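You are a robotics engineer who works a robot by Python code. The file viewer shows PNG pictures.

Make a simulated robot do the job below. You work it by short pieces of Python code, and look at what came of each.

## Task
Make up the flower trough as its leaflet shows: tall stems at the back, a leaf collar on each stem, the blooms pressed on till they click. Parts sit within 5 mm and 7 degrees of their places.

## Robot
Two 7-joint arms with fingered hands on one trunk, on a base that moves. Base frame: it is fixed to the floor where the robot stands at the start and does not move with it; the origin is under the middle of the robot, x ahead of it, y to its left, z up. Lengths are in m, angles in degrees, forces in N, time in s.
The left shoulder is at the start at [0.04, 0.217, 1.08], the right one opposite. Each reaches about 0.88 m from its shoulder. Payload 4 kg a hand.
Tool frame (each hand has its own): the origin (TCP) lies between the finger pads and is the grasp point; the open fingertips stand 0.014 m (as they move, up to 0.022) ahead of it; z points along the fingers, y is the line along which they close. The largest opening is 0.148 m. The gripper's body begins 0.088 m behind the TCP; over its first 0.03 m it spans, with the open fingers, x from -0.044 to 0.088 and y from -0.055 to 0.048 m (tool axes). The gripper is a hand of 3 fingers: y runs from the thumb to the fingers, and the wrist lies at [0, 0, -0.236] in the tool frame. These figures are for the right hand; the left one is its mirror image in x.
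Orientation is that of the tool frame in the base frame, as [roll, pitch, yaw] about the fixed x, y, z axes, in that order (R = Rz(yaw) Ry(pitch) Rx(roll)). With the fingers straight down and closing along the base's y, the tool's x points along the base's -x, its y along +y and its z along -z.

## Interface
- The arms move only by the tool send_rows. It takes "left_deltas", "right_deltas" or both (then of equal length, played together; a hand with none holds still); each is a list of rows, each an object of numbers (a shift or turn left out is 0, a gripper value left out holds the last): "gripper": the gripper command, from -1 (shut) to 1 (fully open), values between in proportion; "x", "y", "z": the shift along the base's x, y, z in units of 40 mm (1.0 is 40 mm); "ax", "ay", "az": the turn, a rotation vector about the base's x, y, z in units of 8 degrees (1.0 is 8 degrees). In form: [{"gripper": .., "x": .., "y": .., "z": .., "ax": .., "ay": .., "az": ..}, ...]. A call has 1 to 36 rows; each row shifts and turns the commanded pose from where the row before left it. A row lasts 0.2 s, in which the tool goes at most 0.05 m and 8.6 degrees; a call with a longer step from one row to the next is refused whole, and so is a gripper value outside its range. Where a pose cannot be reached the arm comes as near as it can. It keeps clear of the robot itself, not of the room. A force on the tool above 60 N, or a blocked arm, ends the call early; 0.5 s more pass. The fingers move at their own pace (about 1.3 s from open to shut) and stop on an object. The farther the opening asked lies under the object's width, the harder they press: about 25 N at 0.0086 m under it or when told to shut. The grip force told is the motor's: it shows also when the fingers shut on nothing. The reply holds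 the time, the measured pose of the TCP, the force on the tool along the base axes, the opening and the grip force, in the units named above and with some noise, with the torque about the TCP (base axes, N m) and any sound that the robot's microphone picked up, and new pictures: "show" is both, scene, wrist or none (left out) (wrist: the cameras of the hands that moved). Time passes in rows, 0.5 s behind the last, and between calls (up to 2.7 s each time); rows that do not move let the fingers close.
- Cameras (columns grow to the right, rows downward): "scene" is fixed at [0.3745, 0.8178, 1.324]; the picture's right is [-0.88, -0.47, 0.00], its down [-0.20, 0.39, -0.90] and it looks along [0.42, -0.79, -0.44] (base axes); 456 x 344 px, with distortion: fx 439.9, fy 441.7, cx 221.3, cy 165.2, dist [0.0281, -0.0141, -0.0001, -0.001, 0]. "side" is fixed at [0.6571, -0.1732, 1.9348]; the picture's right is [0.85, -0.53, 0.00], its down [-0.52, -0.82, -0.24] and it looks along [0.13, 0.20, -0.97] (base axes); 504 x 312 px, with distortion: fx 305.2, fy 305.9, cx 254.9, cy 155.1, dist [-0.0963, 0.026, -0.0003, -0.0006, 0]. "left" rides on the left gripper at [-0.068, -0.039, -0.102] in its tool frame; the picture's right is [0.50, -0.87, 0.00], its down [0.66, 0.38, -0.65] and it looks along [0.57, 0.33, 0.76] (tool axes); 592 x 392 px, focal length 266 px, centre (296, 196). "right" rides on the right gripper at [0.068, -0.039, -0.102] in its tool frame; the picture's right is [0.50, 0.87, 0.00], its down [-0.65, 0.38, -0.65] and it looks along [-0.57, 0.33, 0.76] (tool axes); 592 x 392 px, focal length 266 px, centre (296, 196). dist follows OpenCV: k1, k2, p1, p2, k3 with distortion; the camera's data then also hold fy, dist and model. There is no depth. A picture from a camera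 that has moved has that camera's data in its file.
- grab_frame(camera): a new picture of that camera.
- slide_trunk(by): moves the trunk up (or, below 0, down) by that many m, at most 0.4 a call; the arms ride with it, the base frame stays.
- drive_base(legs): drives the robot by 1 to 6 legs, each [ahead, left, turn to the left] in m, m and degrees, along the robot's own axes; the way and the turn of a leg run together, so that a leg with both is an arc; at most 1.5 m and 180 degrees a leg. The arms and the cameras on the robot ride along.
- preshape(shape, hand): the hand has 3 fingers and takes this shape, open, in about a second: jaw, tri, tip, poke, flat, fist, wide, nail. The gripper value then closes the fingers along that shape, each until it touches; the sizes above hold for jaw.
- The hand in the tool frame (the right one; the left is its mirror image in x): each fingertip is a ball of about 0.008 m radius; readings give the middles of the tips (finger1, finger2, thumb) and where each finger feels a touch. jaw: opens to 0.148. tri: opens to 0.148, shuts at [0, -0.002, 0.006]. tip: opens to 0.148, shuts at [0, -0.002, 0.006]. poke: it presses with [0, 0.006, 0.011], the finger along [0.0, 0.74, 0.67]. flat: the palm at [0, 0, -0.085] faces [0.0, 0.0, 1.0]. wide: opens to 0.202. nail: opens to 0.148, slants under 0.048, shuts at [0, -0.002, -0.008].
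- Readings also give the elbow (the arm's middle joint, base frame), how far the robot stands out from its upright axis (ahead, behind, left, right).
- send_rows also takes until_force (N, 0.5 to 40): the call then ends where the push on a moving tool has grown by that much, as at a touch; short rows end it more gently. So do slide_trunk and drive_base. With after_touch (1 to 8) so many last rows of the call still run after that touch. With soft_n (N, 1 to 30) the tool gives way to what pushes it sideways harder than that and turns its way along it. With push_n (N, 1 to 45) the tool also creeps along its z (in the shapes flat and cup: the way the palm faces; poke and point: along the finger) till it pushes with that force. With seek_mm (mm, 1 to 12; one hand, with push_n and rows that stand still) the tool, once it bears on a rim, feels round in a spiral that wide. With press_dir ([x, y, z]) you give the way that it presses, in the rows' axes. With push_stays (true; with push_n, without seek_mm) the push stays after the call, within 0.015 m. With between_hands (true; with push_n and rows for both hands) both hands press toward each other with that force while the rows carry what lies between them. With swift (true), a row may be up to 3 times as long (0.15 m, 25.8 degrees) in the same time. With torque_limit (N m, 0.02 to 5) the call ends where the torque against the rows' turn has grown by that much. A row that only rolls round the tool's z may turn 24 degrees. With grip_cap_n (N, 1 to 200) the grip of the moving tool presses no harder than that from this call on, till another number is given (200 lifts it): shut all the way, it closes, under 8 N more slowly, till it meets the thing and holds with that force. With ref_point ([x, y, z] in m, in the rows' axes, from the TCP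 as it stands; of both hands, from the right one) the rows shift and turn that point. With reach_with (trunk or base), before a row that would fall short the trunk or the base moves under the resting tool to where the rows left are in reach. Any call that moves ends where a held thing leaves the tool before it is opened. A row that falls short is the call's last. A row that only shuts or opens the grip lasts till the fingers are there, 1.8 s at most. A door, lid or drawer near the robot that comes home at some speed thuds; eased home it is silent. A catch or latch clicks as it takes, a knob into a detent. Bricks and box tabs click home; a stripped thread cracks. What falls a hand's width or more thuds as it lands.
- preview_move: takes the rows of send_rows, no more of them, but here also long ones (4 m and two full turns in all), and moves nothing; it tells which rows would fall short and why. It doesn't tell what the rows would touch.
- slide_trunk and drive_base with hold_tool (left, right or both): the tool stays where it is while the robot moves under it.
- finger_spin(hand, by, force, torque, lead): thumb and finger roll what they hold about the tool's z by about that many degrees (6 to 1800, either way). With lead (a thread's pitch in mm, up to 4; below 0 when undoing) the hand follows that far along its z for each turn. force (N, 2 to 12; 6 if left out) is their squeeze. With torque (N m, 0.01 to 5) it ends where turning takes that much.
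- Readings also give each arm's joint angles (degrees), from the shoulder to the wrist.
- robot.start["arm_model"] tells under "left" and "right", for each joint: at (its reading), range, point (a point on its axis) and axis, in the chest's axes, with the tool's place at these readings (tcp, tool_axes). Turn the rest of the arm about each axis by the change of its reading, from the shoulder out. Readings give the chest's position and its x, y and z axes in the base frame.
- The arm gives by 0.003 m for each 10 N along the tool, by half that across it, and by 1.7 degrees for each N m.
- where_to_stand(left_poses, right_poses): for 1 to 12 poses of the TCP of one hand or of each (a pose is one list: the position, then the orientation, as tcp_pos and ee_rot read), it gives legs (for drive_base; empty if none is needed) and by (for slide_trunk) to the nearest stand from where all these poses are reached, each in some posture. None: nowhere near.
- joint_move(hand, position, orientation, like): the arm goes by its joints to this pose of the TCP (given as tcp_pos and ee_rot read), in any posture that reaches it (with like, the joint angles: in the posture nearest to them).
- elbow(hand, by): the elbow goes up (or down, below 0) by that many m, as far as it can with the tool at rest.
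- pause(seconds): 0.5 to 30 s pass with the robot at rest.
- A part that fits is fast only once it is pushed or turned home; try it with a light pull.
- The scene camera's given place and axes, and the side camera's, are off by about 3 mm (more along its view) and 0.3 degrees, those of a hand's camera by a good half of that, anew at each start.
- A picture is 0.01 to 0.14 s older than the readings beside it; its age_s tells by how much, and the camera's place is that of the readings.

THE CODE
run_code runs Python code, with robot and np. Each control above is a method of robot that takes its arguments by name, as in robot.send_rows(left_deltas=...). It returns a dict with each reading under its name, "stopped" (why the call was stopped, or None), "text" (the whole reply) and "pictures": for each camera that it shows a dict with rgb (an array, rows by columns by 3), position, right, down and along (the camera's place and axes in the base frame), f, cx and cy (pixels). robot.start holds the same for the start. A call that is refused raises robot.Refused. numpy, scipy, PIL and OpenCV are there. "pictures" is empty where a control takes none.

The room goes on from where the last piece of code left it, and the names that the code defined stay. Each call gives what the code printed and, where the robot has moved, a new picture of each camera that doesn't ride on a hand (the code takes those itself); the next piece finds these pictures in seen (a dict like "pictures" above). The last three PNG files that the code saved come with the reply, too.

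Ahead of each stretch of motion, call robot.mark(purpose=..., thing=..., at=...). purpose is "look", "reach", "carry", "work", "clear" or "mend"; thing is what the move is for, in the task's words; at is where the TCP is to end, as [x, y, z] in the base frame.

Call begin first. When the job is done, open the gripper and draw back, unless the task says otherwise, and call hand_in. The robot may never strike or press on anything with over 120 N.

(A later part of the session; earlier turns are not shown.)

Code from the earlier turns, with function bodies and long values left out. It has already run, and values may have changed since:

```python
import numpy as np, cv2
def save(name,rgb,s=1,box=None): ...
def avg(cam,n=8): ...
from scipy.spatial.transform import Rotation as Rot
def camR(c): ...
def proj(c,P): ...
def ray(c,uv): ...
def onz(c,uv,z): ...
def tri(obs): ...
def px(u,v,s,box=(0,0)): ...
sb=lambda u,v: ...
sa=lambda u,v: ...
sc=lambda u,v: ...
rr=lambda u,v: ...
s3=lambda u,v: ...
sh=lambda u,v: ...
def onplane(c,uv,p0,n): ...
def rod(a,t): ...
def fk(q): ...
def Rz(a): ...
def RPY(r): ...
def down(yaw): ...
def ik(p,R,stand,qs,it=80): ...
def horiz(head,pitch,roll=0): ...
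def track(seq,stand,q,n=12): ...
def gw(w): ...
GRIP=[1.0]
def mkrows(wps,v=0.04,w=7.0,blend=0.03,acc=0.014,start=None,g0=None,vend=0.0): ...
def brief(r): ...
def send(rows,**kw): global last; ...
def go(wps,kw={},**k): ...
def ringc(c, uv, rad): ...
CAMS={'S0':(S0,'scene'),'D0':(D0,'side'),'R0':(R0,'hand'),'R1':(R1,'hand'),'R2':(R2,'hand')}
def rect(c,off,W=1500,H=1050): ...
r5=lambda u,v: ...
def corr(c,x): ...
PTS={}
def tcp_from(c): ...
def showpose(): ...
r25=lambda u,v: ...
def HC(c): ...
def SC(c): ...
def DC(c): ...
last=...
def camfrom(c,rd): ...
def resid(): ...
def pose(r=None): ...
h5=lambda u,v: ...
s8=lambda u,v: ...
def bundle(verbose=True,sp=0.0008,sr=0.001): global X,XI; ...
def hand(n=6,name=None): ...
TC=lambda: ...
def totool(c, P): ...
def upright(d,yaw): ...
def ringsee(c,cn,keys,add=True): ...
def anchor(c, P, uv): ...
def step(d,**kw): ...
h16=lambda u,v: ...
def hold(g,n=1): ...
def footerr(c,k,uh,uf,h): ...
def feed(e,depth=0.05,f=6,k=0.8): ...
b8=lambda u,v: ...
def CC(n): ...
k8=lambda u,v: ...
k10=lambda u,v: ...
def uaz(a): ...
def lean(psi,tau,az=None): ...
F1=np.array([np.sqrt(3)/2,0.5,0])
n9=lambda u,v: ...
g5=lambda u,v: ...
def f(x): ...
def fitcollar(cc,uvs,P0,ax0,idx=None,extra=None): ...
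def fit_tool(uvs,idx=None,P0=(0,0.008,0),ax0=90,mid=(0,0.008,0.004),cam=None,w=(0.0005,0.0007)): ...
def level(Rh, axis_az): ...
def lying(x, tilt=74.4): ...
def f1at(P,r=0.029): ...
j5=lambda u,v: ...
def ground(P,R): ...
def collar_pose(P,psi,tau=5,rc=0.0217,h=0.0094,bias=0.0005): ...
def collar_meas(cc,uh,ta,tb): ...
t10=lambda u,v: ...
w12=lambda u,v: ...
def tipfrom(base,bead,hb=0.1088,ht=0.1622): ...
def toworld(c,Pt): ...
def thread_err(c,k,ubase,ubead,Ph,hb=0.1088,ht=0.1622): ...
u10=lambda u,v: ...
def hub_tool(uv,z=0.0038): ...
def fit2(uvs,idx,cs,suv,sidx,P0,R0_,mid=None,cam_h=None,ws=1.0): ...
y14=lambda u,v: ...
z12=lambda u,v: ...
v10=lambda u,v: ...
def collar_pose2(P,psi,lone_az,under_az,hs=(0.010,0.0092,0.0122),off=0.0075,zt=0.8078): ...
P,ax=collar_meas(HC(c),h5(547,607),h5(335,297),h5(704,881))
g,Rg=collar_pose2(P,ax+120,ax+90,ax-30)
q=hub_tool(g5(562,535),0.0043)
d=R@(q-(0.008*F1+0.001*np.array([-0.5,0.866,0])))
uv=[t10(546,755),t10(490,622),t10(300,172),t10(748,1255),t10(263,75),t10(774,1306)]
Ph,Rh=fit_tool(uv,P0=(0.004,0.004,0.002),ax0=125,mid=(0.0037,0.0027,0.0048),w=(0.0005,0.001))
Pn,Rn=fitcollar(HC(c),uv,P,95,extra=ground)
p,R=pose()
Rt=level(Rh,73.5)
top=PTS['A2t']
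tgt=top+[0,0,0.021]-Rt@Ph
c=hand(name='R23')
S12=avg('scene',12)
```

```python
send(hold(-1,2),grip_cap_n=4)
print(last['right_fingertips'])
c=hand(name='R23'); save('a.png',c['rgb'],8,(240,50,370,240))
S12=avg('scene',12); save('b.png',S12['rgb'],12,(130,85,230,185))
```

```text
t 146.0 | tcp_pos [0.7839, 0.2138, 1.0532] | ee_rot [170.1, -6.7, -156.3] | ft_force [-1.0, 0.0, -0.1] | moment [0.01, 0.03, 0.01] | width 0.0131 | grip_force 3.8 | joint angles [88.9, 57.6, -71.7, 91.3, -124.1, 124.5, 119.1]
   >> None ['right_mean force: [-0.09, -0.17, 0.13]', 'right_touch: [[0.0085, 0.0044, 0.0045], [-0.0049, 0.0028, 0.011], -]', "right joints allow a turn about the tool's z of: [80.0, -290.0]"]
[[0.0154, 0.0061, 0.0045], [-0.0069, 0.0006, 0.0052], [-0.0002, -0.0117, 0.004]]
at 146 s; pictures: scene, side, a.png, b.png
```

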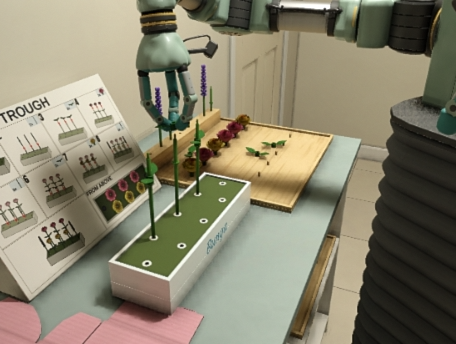

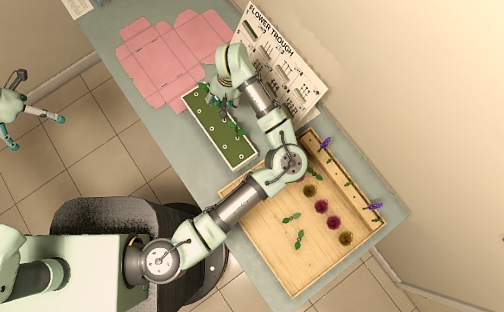

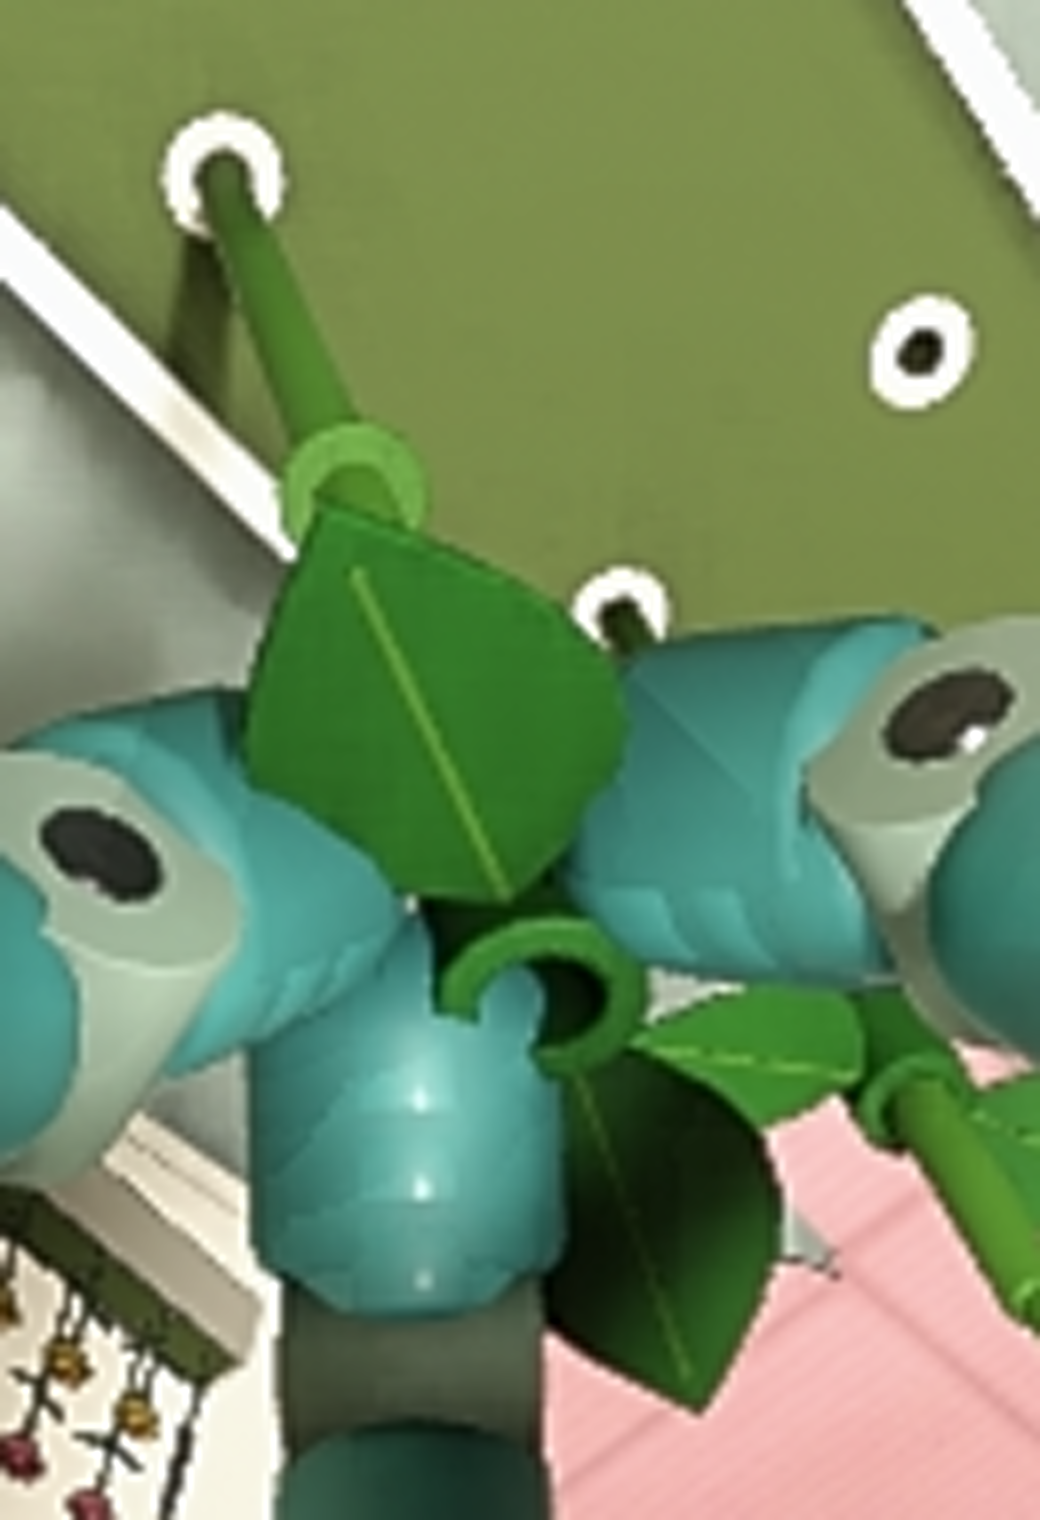

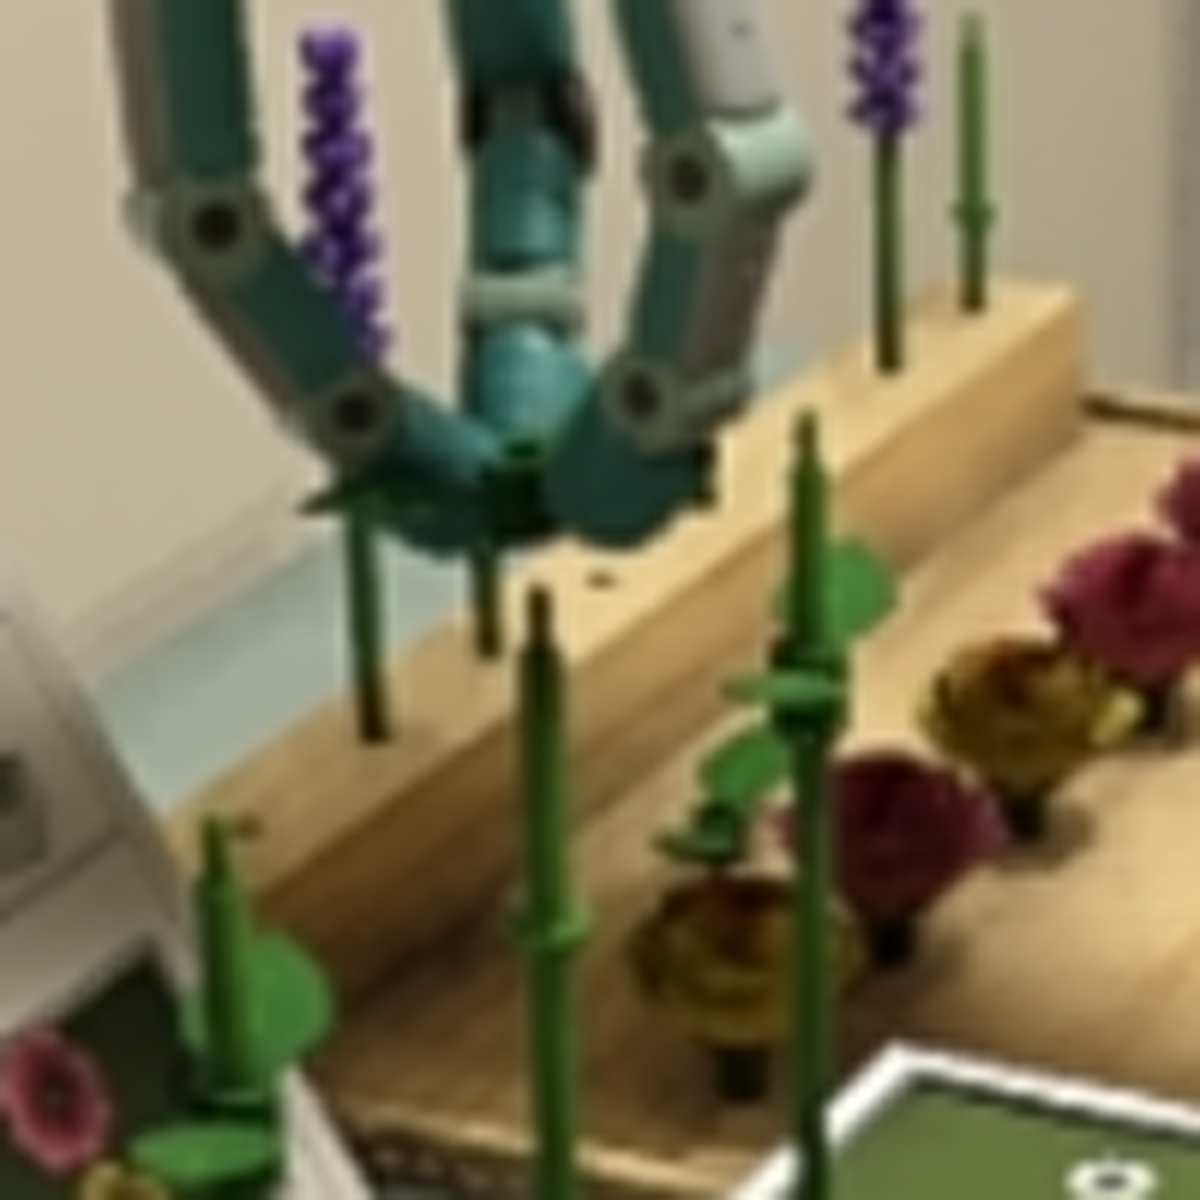

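```python
k8b=lambda u,v:px(u,v,8,(240,50)); q12=lambda u,v:px(u,v,12,(130,85))
ch=anchor(HC(c),PTS['B2'],k8b(224,174)); cs=CC('S0')
print(proj(ch,[PTS['B1'],PTS['F1']]),k8b(621,614),k8b(922,352))
bead,e=tri([(ch,k8b(353,492)),(cs,q12(552,926))]); print('bead',bead,e,PTS['A2m'])
tip=tipfrom(PTS['B2'],bead,bead[2]-PTS['B2'][2],bead[2]-PTS['B2'][2]+0.0536); print('tip',tip,PTS['A2t'],(proj(cs,tip)-[130,85])*12+5.5)
Ph,Rh=fit2([k8b(541,996),k8b(506,897),k8b(357,570),k8b(690,1381),k8b(322,505),k8b(700,1415)],list(range(6)),cs,[q12(519,452),q12(300,513)],[0,5],Ph,Rh,cam_h=ch)
hub=toworld(ch,Ph); p,R=pose(); upw=R@Rh[:,2]; print((hub-tip)*1000,(hub-0.012*upw-tip)*1000,upw,np.degrees(np.arctan2(*(R@Rh[:,0])[[1,0]])))
h2,e=tri([(ch,k8b(541,996)),(cs,q12(519,452))]); print((h2-tip)*1000,e)
```

```text
[[316.6151 126.0574]
 [354.201   93.0012]] [317.1875 126.3125] [354.8125  93.5625]
bead [0.7785 0.2163 0.974 ] [ 0.0302 -0.0724 -0.2003 -0.0563] [0.7782 0.2163 0.9738]
tip [0.779  0.2149 1.0276] [0.7785 0.2149 1.0273] [[538.8088 591.2977]]
hub [0.0022 0.0055 0.0047] up [-0.0328  0.1101 -0.9934] tilt 6.6 res [ 0.5  0.6  0.2  0.7 -0.8  0.1 -0.6 -1.3  0.6 -0.5  0.4 -0.7 -0.9  0.7 -0.9 -2.2 -1.  -0.3 -0.9]
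[ 2.1031  2.4173 21.9634] [ 0.1662  2.3839 10.1208] [0.1614 0.0028 0.9869] 72.87187841110942
[ 1.9585  1.8736 22.3063] [ 0.0422 -0.1154 -0.3851 -0.1878]
at 146 s; pictures: none, as the robot has not moved
```

```python
p,R=pose(); dR=Rot.from_rotvec(np.radians([0,-4,0])).as_matrix(); Rt=dR@R; hb=p+R@Ph
e=np.array([0.0017,0.0021,0])
t1=hb-e+[0,0,-0.006]-Rt@Ph
robot.mark(purpose='work',thing='leaf collar',at=list(t1-[0,0,0.056]))
rows=mkrows([(t1,Rt,None)],v=0.003,w=2)+[step([0,0,-0.002])]*3+[step([0,0,-0.003])]*5+[step([0,0.0001,-0.005])]*8
send(rows,until_force=2.5)
print(last['right_fingertips'])
c=hand(); save('a.png',c['rgb'],5,(200,30,400,280))
S13=avg('scene',8); save('b.png',S13['rgb'],12,(130,95,230,195))
```

```text
t 150.5 | tcp_pos [0.7844, 0.2126, 0.9915] | ee_rot [171.6, -3.3, -156.3] | ft_force [0.5, 1.2, 0.3] | moment [0.0, -0.02, -0.02] | width 0.0142 | grip_force 3.9 | joint angles [80.3, 58.8, -70.3, 96.9, -126.8, 115.9, 125.5]
   >> stopped in row 19 (right hand): the force on the tool changed by as much as was asked; the commanded pose now lies on the row's line, as far along as the tool got ['right_touch: [[0.0095, 0.0055, 0.0045], [-0.0039, 0.004, 0.0115], [0.0038, -0.0093, 0.001]]', "right joints allow a turn about the tool's z of: [70.0, -300.0]", "stopped in row 19 (right hand): the force on the tool changed by as much as was asked; the commanded pose now lies on the row's line, as far along as the tool got"]
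[[0.0148, 0.0085, 0.0042], [-0.0063, 0.0013, 0.0048], [-0.0002, -0.0117, 0.004]]
at 151 s; pictures: scene, side, a.png, b.png
```

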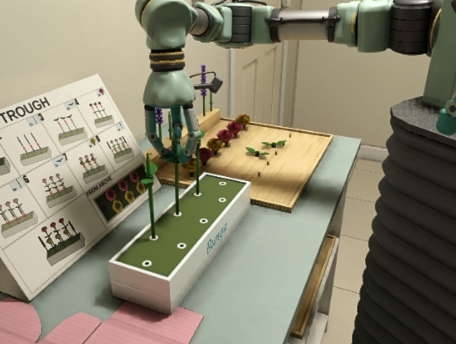

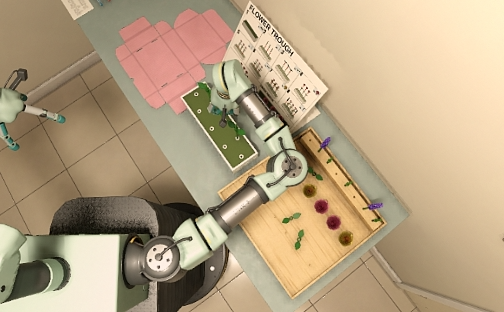

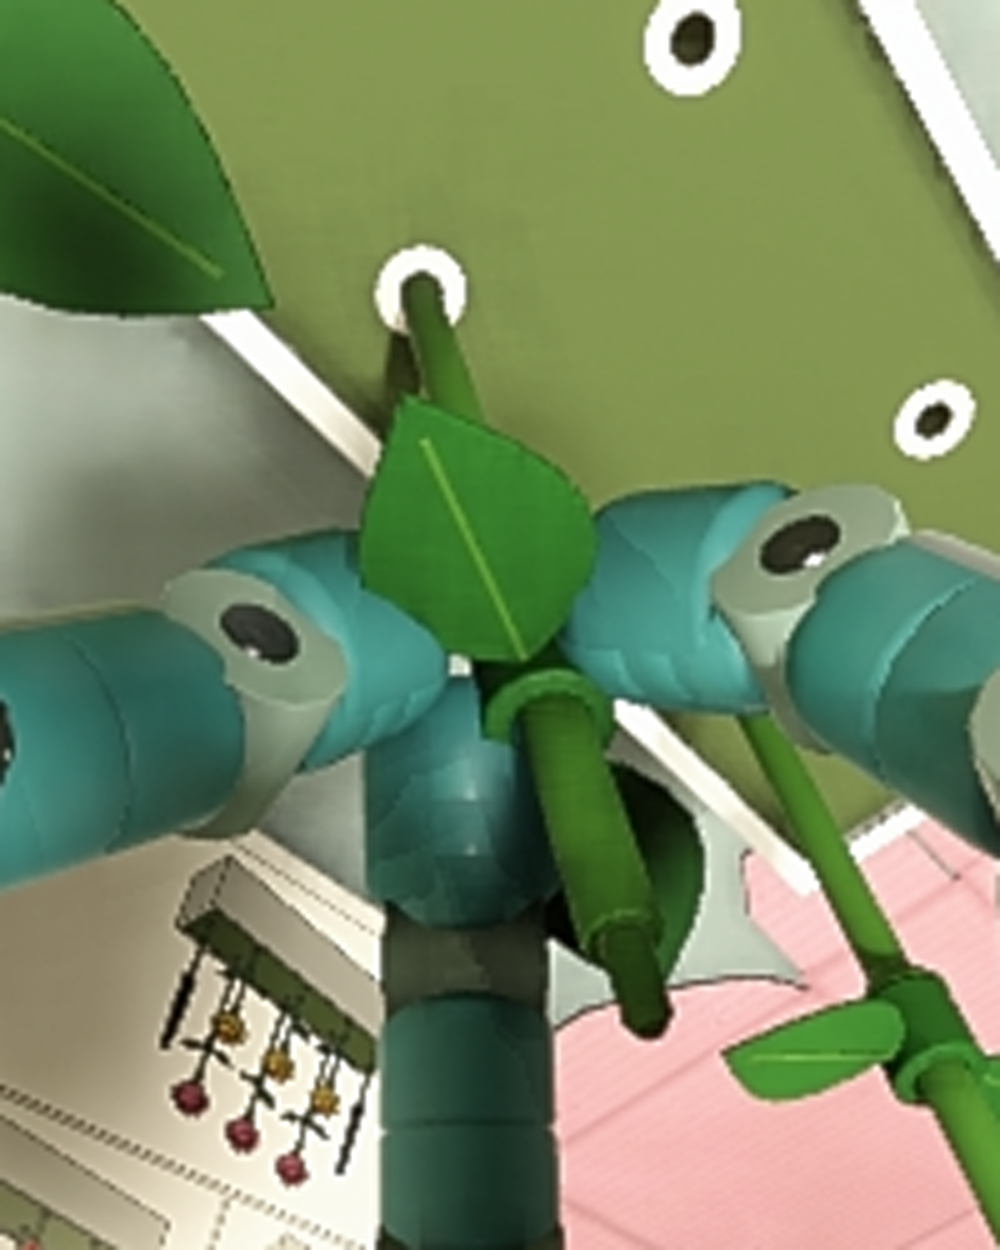

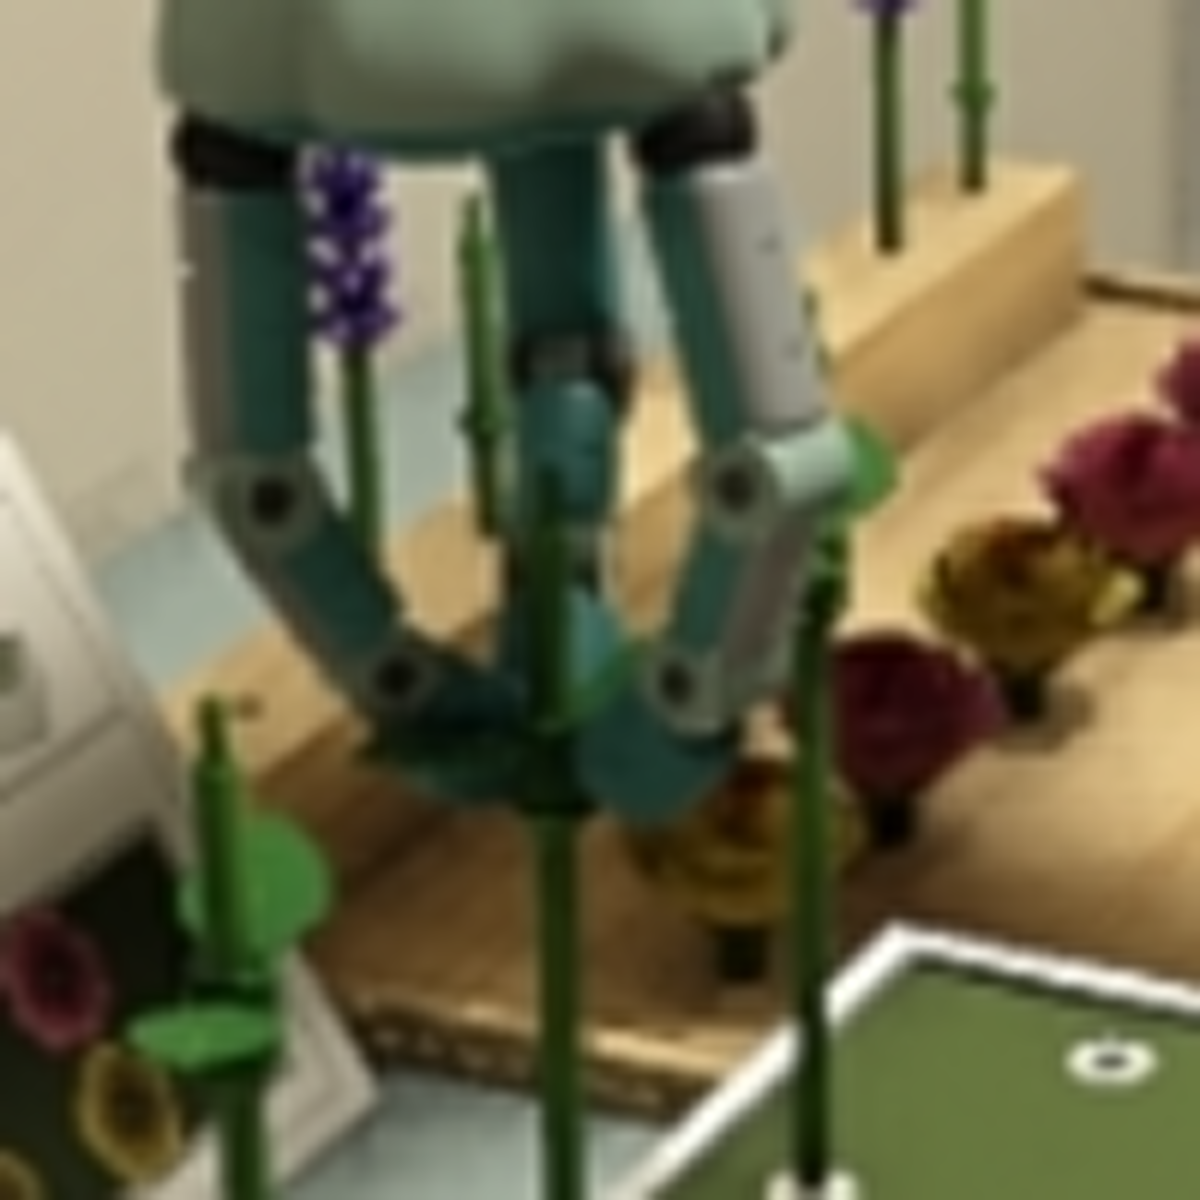

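```python
import inspect
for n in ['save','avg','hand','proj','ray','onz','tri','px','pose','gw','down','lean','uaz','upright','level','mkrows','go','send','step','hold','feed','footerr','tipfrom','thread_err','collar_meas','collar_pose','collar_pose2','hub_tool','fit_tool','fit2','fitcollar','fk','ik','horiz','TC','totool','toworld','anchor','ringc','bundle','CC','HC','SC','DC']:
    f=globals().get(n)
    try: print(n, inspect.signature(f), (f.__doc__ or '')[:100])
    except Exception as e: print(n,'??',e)
print(pose())
print({k:np.round(v,4).tolist() for k,v in PTS.items()})
print(last['text'])
```

```text
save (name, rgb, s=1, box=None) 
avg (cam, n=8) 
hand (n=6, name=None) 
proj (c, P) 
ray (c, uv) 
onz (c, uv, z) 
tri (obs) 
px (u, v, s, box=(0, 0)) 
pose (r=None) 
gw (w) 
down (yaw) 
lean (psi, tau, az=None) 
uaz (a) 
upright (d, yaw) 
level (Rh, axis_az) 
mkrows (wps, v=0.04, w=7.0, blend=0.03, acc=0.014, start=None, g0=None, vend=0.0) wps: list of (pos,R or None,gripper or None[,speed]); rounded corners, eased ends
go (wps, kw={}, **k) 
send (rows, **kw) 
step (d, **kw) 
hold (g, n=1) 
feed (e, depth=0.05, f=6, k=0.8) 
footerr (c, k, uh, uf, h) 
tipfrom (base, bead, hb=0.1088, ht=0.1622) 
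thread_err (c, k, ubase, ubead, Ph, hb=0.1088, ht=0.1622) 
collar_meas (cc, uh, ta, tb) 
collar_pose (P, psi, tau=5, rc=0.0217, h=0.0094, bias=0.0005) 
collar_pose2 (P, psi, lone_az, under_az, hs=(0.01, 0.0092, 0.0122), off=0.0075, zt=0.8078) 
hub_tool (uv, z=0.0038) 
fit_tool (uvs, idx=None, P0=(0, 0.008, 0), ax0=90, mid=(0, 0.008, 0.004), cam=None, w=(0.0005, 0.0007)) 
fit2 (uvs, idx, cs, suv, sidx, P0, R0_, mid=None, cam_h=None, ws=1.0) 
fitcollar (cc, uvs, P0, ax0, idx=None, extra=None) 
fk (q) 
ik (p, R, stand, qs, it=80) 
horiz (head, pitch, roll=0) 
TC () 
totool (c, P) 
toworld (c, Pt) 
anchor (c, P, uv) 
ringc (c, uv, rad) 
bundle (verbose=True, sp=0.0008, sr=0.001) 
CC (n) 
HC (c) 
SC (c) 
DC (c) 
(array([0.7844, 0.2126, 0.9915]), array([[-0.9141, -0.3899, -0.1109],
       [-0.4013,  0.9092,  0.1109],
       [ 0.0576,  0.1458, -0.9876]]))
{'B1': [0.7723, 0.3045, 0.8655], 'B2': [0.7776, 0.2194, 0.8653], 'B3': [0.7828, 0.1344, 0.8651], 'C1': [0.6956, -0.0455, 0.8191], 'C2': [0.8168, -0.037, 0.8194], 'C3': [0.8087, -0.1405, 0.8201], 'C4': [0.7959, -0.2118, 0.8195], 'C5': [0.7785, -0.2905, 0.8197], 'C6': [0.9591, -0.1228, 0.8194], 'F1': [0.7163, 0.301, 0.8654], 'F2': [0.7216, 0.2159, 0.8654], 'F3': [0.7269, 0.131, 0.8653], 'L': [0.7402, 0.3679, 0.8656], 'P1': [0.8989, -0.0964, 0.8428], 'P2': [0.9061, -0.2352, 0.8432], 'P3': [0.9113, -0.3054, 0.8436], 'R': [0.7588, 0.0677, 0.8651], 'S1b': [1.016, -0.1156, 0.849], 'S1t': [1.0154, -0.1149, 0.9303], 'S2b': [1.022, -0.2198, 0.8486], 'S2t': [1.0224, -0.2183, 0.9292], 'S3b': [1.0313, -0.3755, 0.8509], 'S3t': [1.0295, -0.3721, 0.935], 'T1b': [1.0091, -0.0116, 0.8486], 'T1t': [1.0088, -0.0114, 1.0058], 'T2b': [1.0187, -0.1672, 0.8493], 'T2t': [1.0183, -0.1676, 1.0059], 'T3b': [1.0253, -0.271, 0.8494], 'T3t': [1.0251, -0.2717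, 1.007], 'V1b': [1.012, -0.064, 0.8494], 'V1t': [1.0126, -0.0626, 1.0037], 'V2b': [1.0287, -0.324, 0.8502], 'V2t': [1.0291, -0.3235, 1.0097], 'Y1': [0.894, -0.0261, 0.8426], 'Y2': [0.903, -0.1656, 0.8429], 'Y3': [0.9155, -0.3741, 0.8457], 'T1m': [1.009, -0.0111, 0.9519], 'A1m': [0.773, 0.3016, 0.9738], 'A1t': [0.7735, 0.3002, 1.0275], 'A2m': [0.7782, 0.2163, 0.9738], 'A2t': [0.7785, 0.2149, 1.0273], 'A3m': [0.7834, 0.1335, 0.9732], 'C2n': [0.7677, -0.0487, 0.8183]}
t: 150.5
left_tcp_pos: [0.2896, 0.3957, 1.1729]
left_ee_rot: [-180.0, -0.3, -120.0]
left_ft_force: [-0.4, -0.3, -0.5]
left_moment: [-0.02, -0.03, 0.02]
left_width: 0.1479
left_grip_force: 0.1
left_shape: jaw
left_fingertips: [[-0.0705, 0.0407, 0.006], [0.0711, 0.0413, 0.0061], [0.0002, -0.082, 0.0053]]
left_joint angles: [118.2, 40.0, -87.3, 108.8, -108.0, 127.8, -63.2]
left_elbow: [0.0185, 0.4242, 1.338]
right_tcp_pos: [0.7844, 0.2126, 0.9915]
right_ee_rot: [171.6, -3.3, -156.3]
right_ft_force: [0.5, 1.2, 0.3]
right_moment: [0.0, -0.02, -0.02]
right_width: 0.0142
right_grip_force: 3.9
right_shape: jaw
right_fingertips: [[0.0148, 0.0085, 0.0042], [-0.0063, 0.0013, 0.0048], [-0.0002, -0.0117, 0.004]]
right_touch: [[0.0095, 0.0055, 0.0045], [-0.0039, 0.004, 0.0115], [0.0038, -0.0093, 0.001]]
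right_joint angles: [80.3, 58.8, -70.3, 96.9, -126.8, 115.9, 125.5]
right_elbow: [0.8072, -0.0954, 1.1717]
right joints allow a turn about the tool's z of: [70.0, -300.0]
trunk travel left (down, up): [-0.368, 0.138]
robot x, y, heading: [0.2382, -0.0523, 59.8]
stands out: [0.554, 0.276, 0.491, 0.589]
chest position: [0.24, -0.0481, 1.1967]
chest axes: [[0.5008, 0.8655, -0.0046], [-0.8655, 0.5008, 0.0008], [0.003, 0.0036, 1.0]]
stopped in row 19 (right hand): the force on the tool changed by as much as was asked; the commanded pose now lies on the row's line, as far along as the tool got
at 151 s; pictures: none, as the robot has not moved
```

```python
c=hand(6)
save('h.png',c['rgb'],2)
s=avg('scene',8); print(type(s), s.keys() if isinstance(s,dict) else s.shape)
save('s.png',s['rgb'],2.5)
d=avg('side',8)
save('d.png',d['rgb'],2.5)
import dis
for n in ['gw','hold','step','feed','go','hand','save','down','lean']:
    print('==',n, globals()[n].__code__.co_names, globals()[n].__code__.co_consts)
```

```text
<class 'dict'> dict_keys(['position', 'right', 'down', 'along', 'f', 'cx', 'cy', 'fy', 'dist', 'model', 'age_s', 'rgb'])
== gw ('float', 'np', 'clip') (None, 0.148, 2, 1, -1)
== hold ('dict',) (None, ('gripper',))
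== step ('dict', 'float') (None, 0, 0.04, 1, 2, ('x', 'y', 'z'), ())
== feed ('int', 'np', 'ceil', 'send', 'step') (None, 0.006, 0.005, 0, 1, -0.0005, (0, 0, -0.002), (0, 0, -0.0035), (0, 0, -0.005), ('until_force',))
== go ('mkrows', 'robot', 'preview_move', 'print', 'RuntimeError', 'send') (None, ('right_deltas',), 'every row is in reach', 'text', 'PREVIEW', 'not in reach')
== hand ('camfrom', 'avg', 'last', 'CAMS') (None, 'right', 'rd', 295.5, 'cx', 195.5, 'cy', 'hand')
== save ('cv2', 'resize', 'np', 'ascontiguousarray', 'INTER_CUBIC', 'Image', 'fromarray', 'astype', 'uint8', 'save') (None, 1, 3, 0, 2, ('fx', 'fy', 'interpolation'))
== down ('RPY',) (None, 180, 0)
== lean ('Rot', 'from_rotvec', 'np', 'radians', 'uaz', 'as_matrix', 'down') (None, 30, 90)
at 151 s; pictures: h.png, s.png, d.png
```

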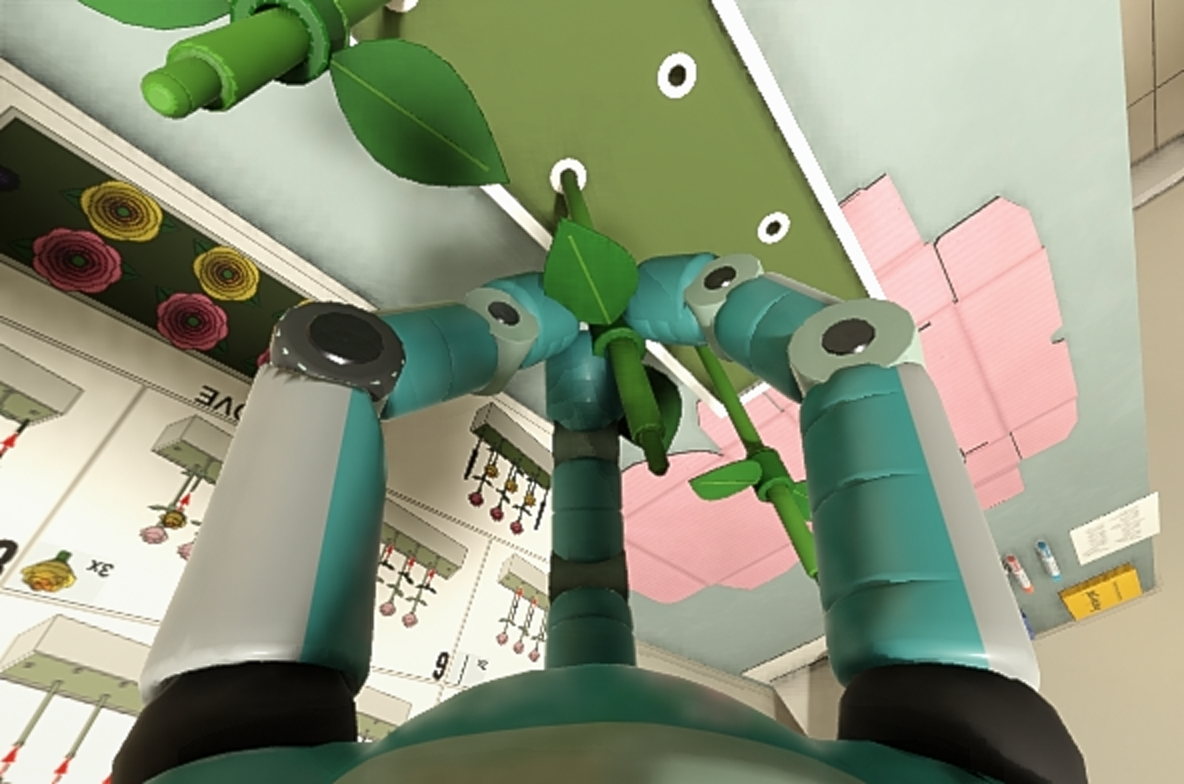

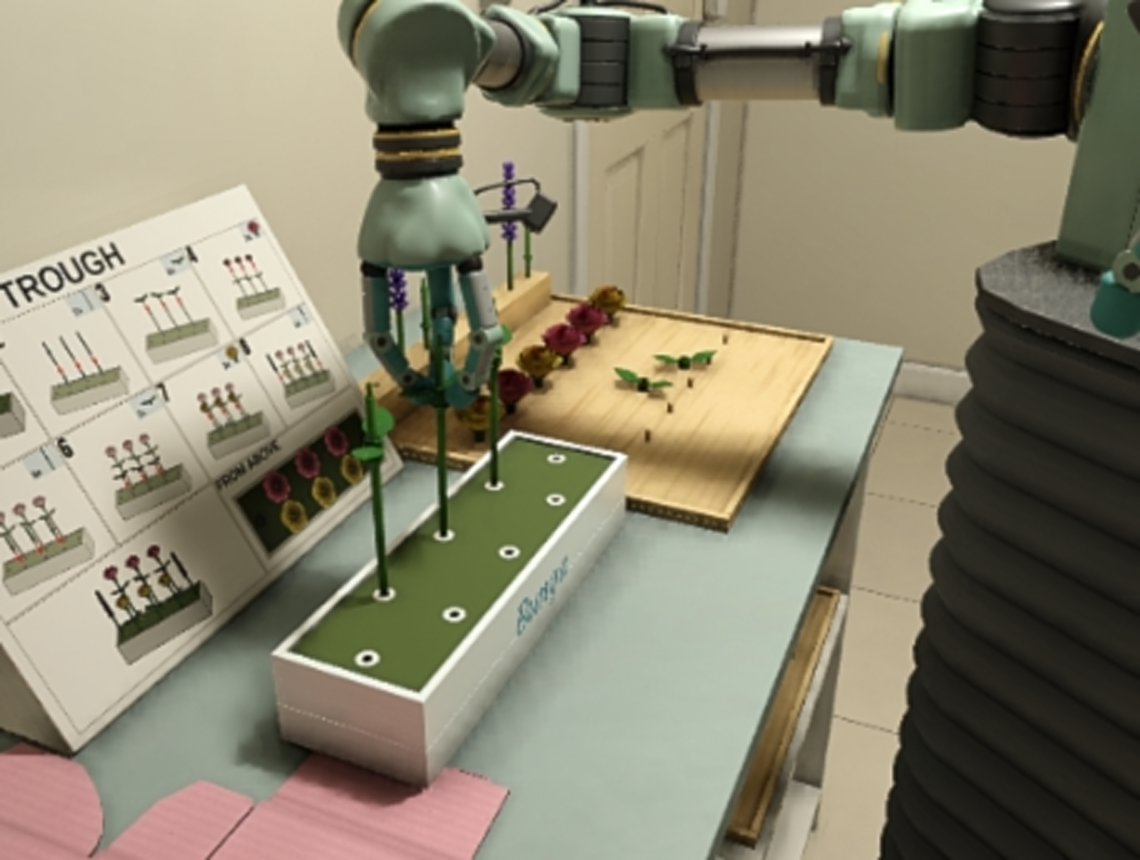

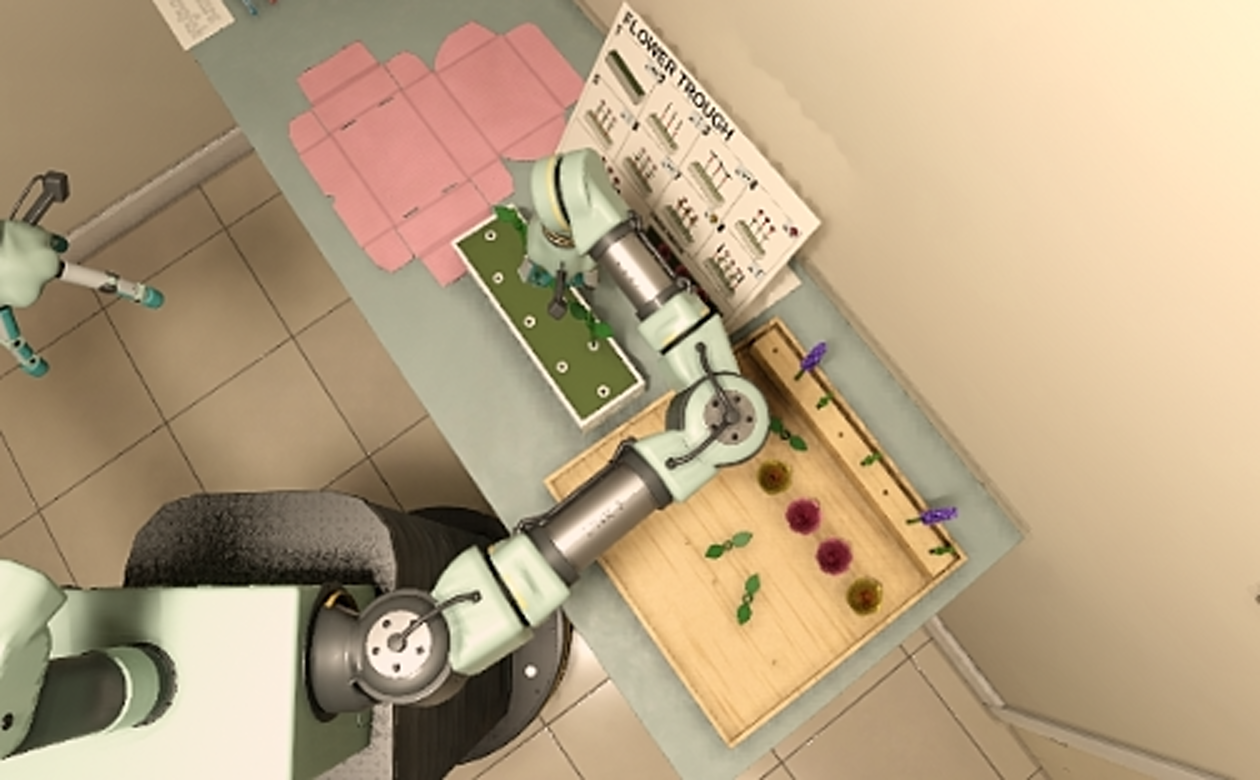

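```python
print(hold(gw(0.046)))
p,R=pose()
robot.mark(purpose='clear',thing='leaf collar on the middle tall stem',at=[float(p[0]),float(p[1]),1.06])
r=send(hold(gw(0.046)))
c=hand(6)
save('h.png',c['rgb'],2)
s=avg('scene',8)
save('s.png',s['rgb'],5,(110,80,250,240))
```

```text
[{'gripper': -0.3783783783783784}]
t 151.5 | tcp_pos [0.7834, 0.2118, 0.9914] | ee_rot [171.6, -3.3, -156.3] | ft_force [0.7, 0.1, 0.2] | moment [0.0, -0.02, 0.0] | width 0.045 | grip_force 0.1 | joint angles [80.3, 58.9, -70.3, 96.9, -126.8, 115.9, 125.4]
   >> None ['right_mean force: [-0.01, 0.22, 0.0]', "right joints allow a turn about the tool's z of: [70.0, -300.0]"]
at 152 s; pictures: scene, side, h.png, s.png
```

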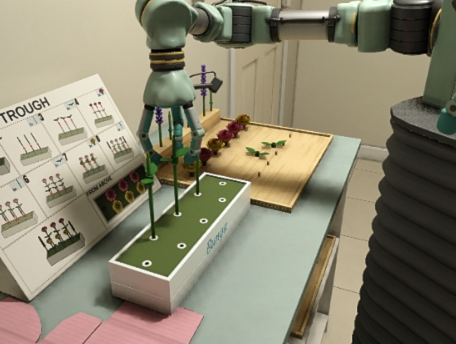

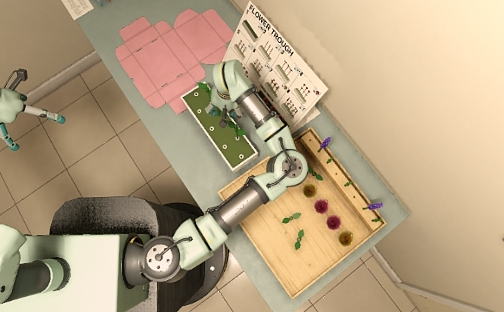

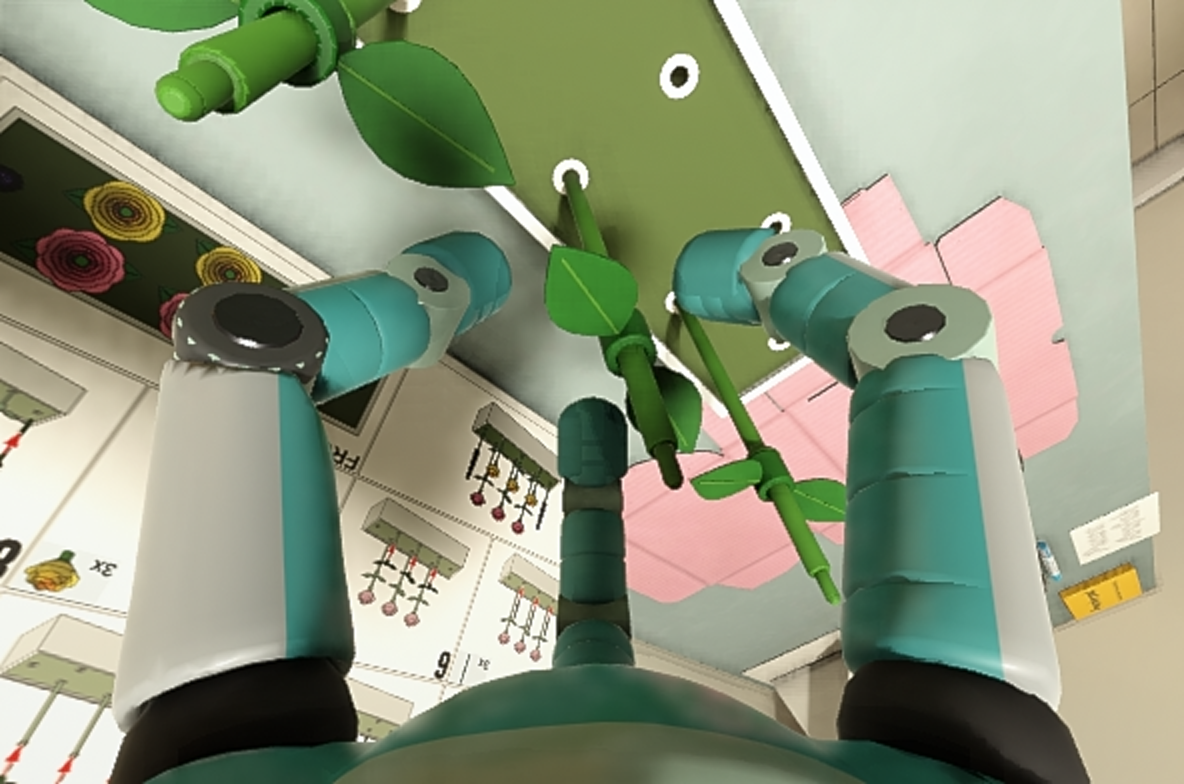

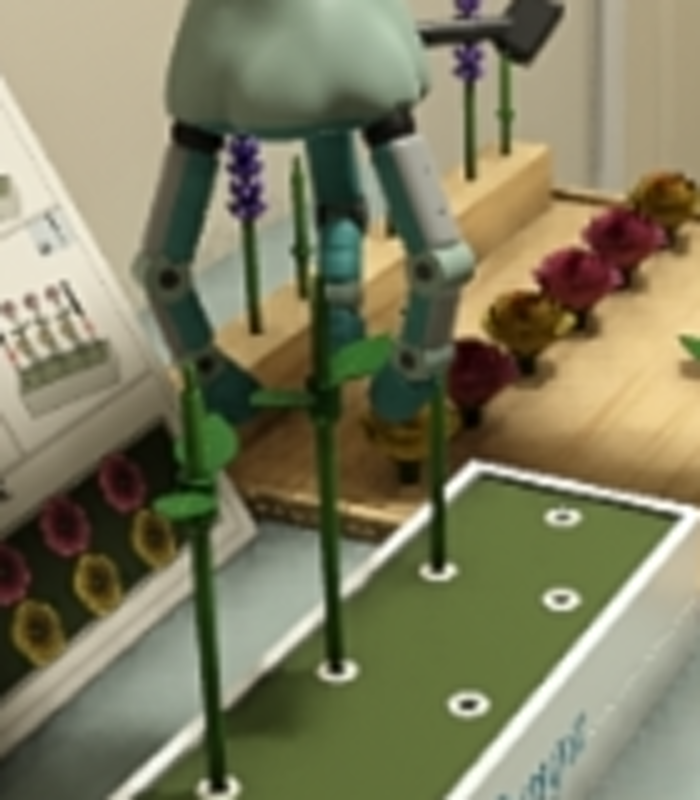

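```python
s=avg('scene',24)
save('s.png',s['rgb'],12,(175,105,260,185))
d=avg('side',16)
save('d.png',d['rgb'],10,(285,160,390,260))
cs=CC('S0')
for n in ['Y1','P1','Y2','P2','P3','Y3']:
    P=np.array(PTS[n]); print(n,[np.round((proj(cs,[P[0],P[1],z])-np.array([175,105])+0.5)*12,0).tolist() for z in (0.8078,0.82,0.84,0.86)])
print(list(CAMS.keys()))
```

```text
Y1 [[[206.0, 848.0]], [[205.0, 796.0]], [[203.0, 710.0]], [[201.0, 623.0]]]
P1 [[[351.0, 715.0]], [[350.0, 665.0]], [[349.0, 582.0]], [[349.0, 498.0]]]
Y2 [[[483.0, 597.0]], [[483.0, 548.0]], [[483.0, 469.0]], [[483.0, 388.0]]]
P2 [[[607.0, 489.0]], [[608.0, 443.0]], [[609.0, 366.0]], [[610.0, 288.0]]]
P3 [[[715.0, 388.0]], [[716.0, 343.0]], [[718.0, 269.0]], [[719.0, 194.0]]]
Y3 [[[814.0, 298.0]], [[816.0, 255.0]], [[818.0, 183.0]], [[820.0, 111.0]]]
['S0', 'D0', 'R0', 'R1', 'R2', 'R3', 'R4', 'R6', 'R7', 'R8', 'R9', 'R10', 'R11', 'R12', 'R13', 'R14', 'R17', 'R19', 'R20', 'R21', 'R22', 'R23']
at 152 s; pictures: s.png, d.png
```

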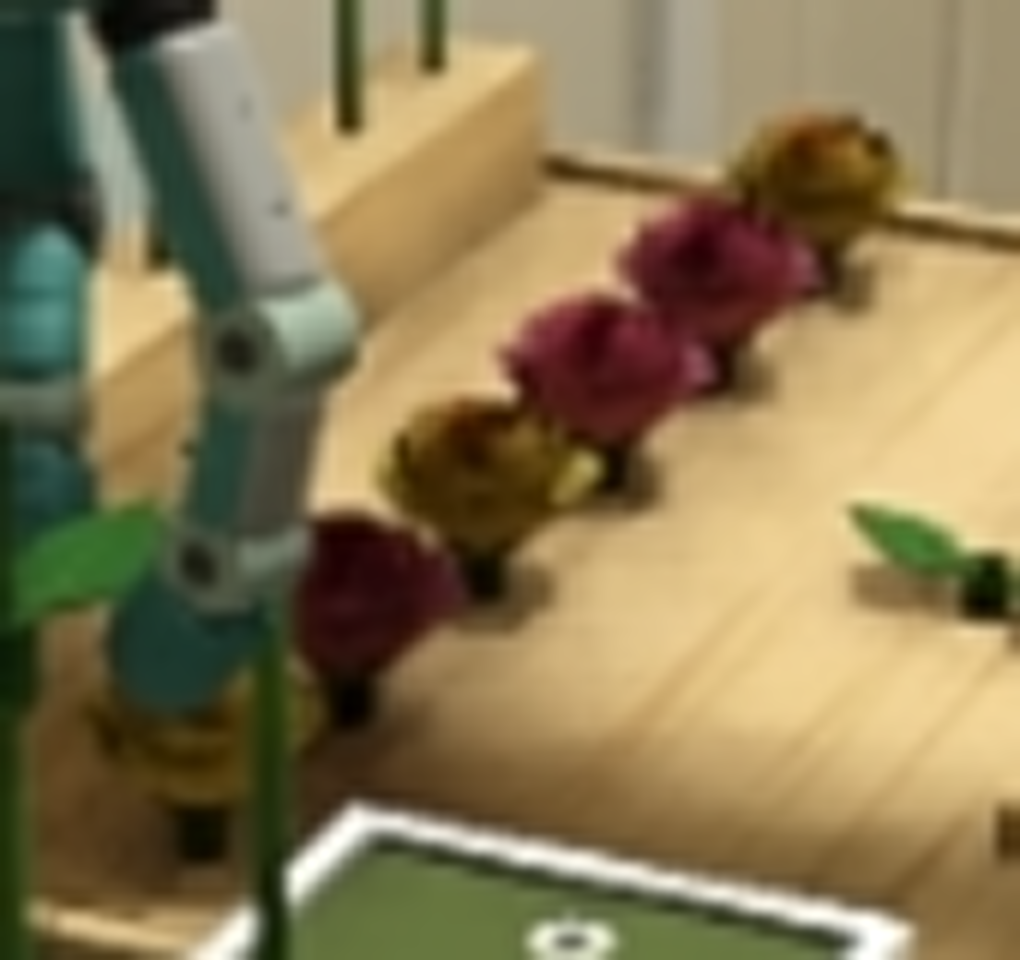

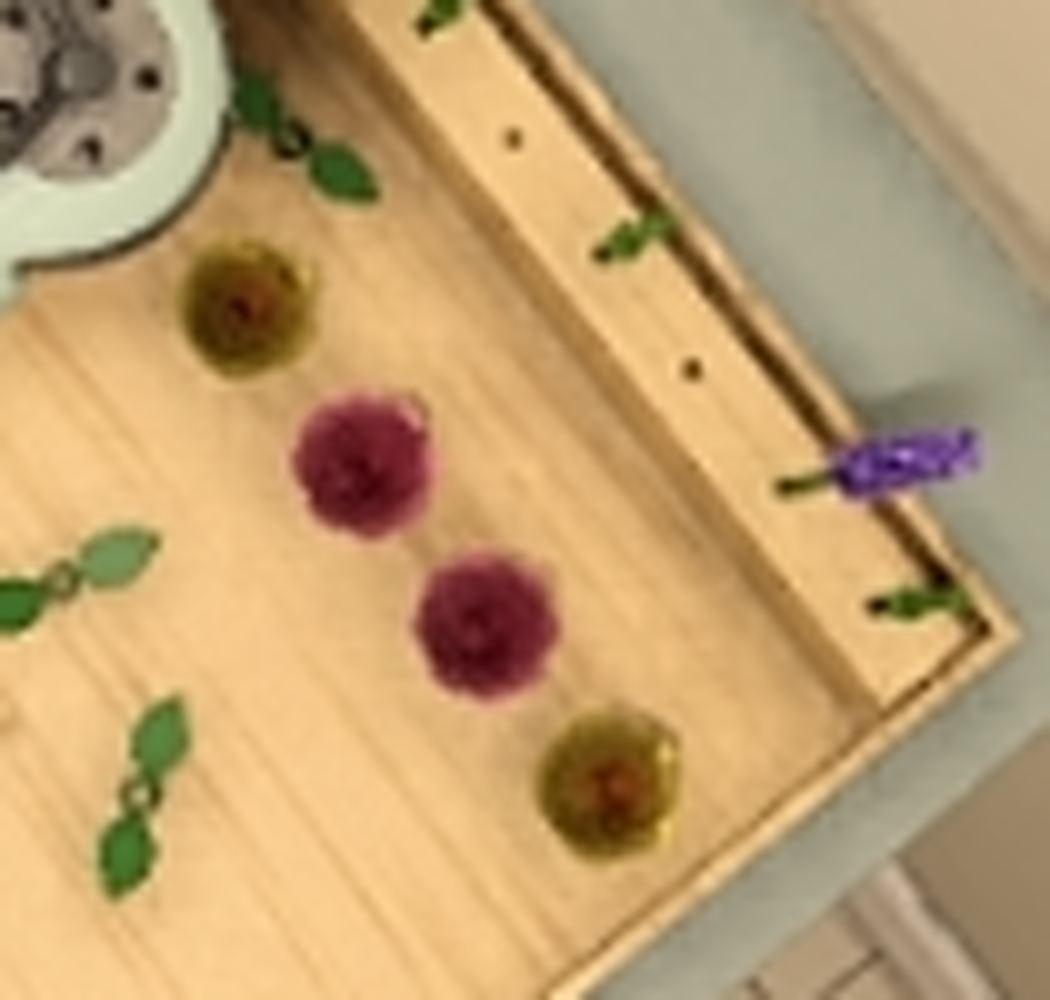

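```python
p,R=pose()
P1=np.array(PTS['P1'])
Rb=down(213.5)
robot.mark(purpose='reach',thing='pink bloom',at=[float(P1[0]),float(P1[1]),0.845])
r=go([(p+[0,0.002,0.075],R,None,0.025),((0.84,0.05,1.06),Rb,gw(0.066)),((P1[0],P1[1],0.94),Rb,gw(0.066)),((P1[0],P1[1],0.895),Rb,gw(0.066),0.025)])
c=hand(8,'R24')
save('h.png',c['rgb'],2)
s=avg('scene',16)
save('s.png',s['rgb'],4,(100,60,300,270))
```

```text
t 156.0 | tcp_pos [0.9004, -0.0964, 0.894] | ee_rot [180.0, 0.2, -146.4] | ft_force [-0.2, -0.6, -0.1] | moment [0.02, 0.02, -0.02] | width 0.0653 | grip_force 0.1 | joint angles [81.7, 98.1, -95.3, 102.0, -118.8, 90.9, 93.6]
   >> None ["right joints allow a turn about the tool's z of: [80.0, -260.0]"]
at 156 s; pictures: scene, side, h.png, s.png
```

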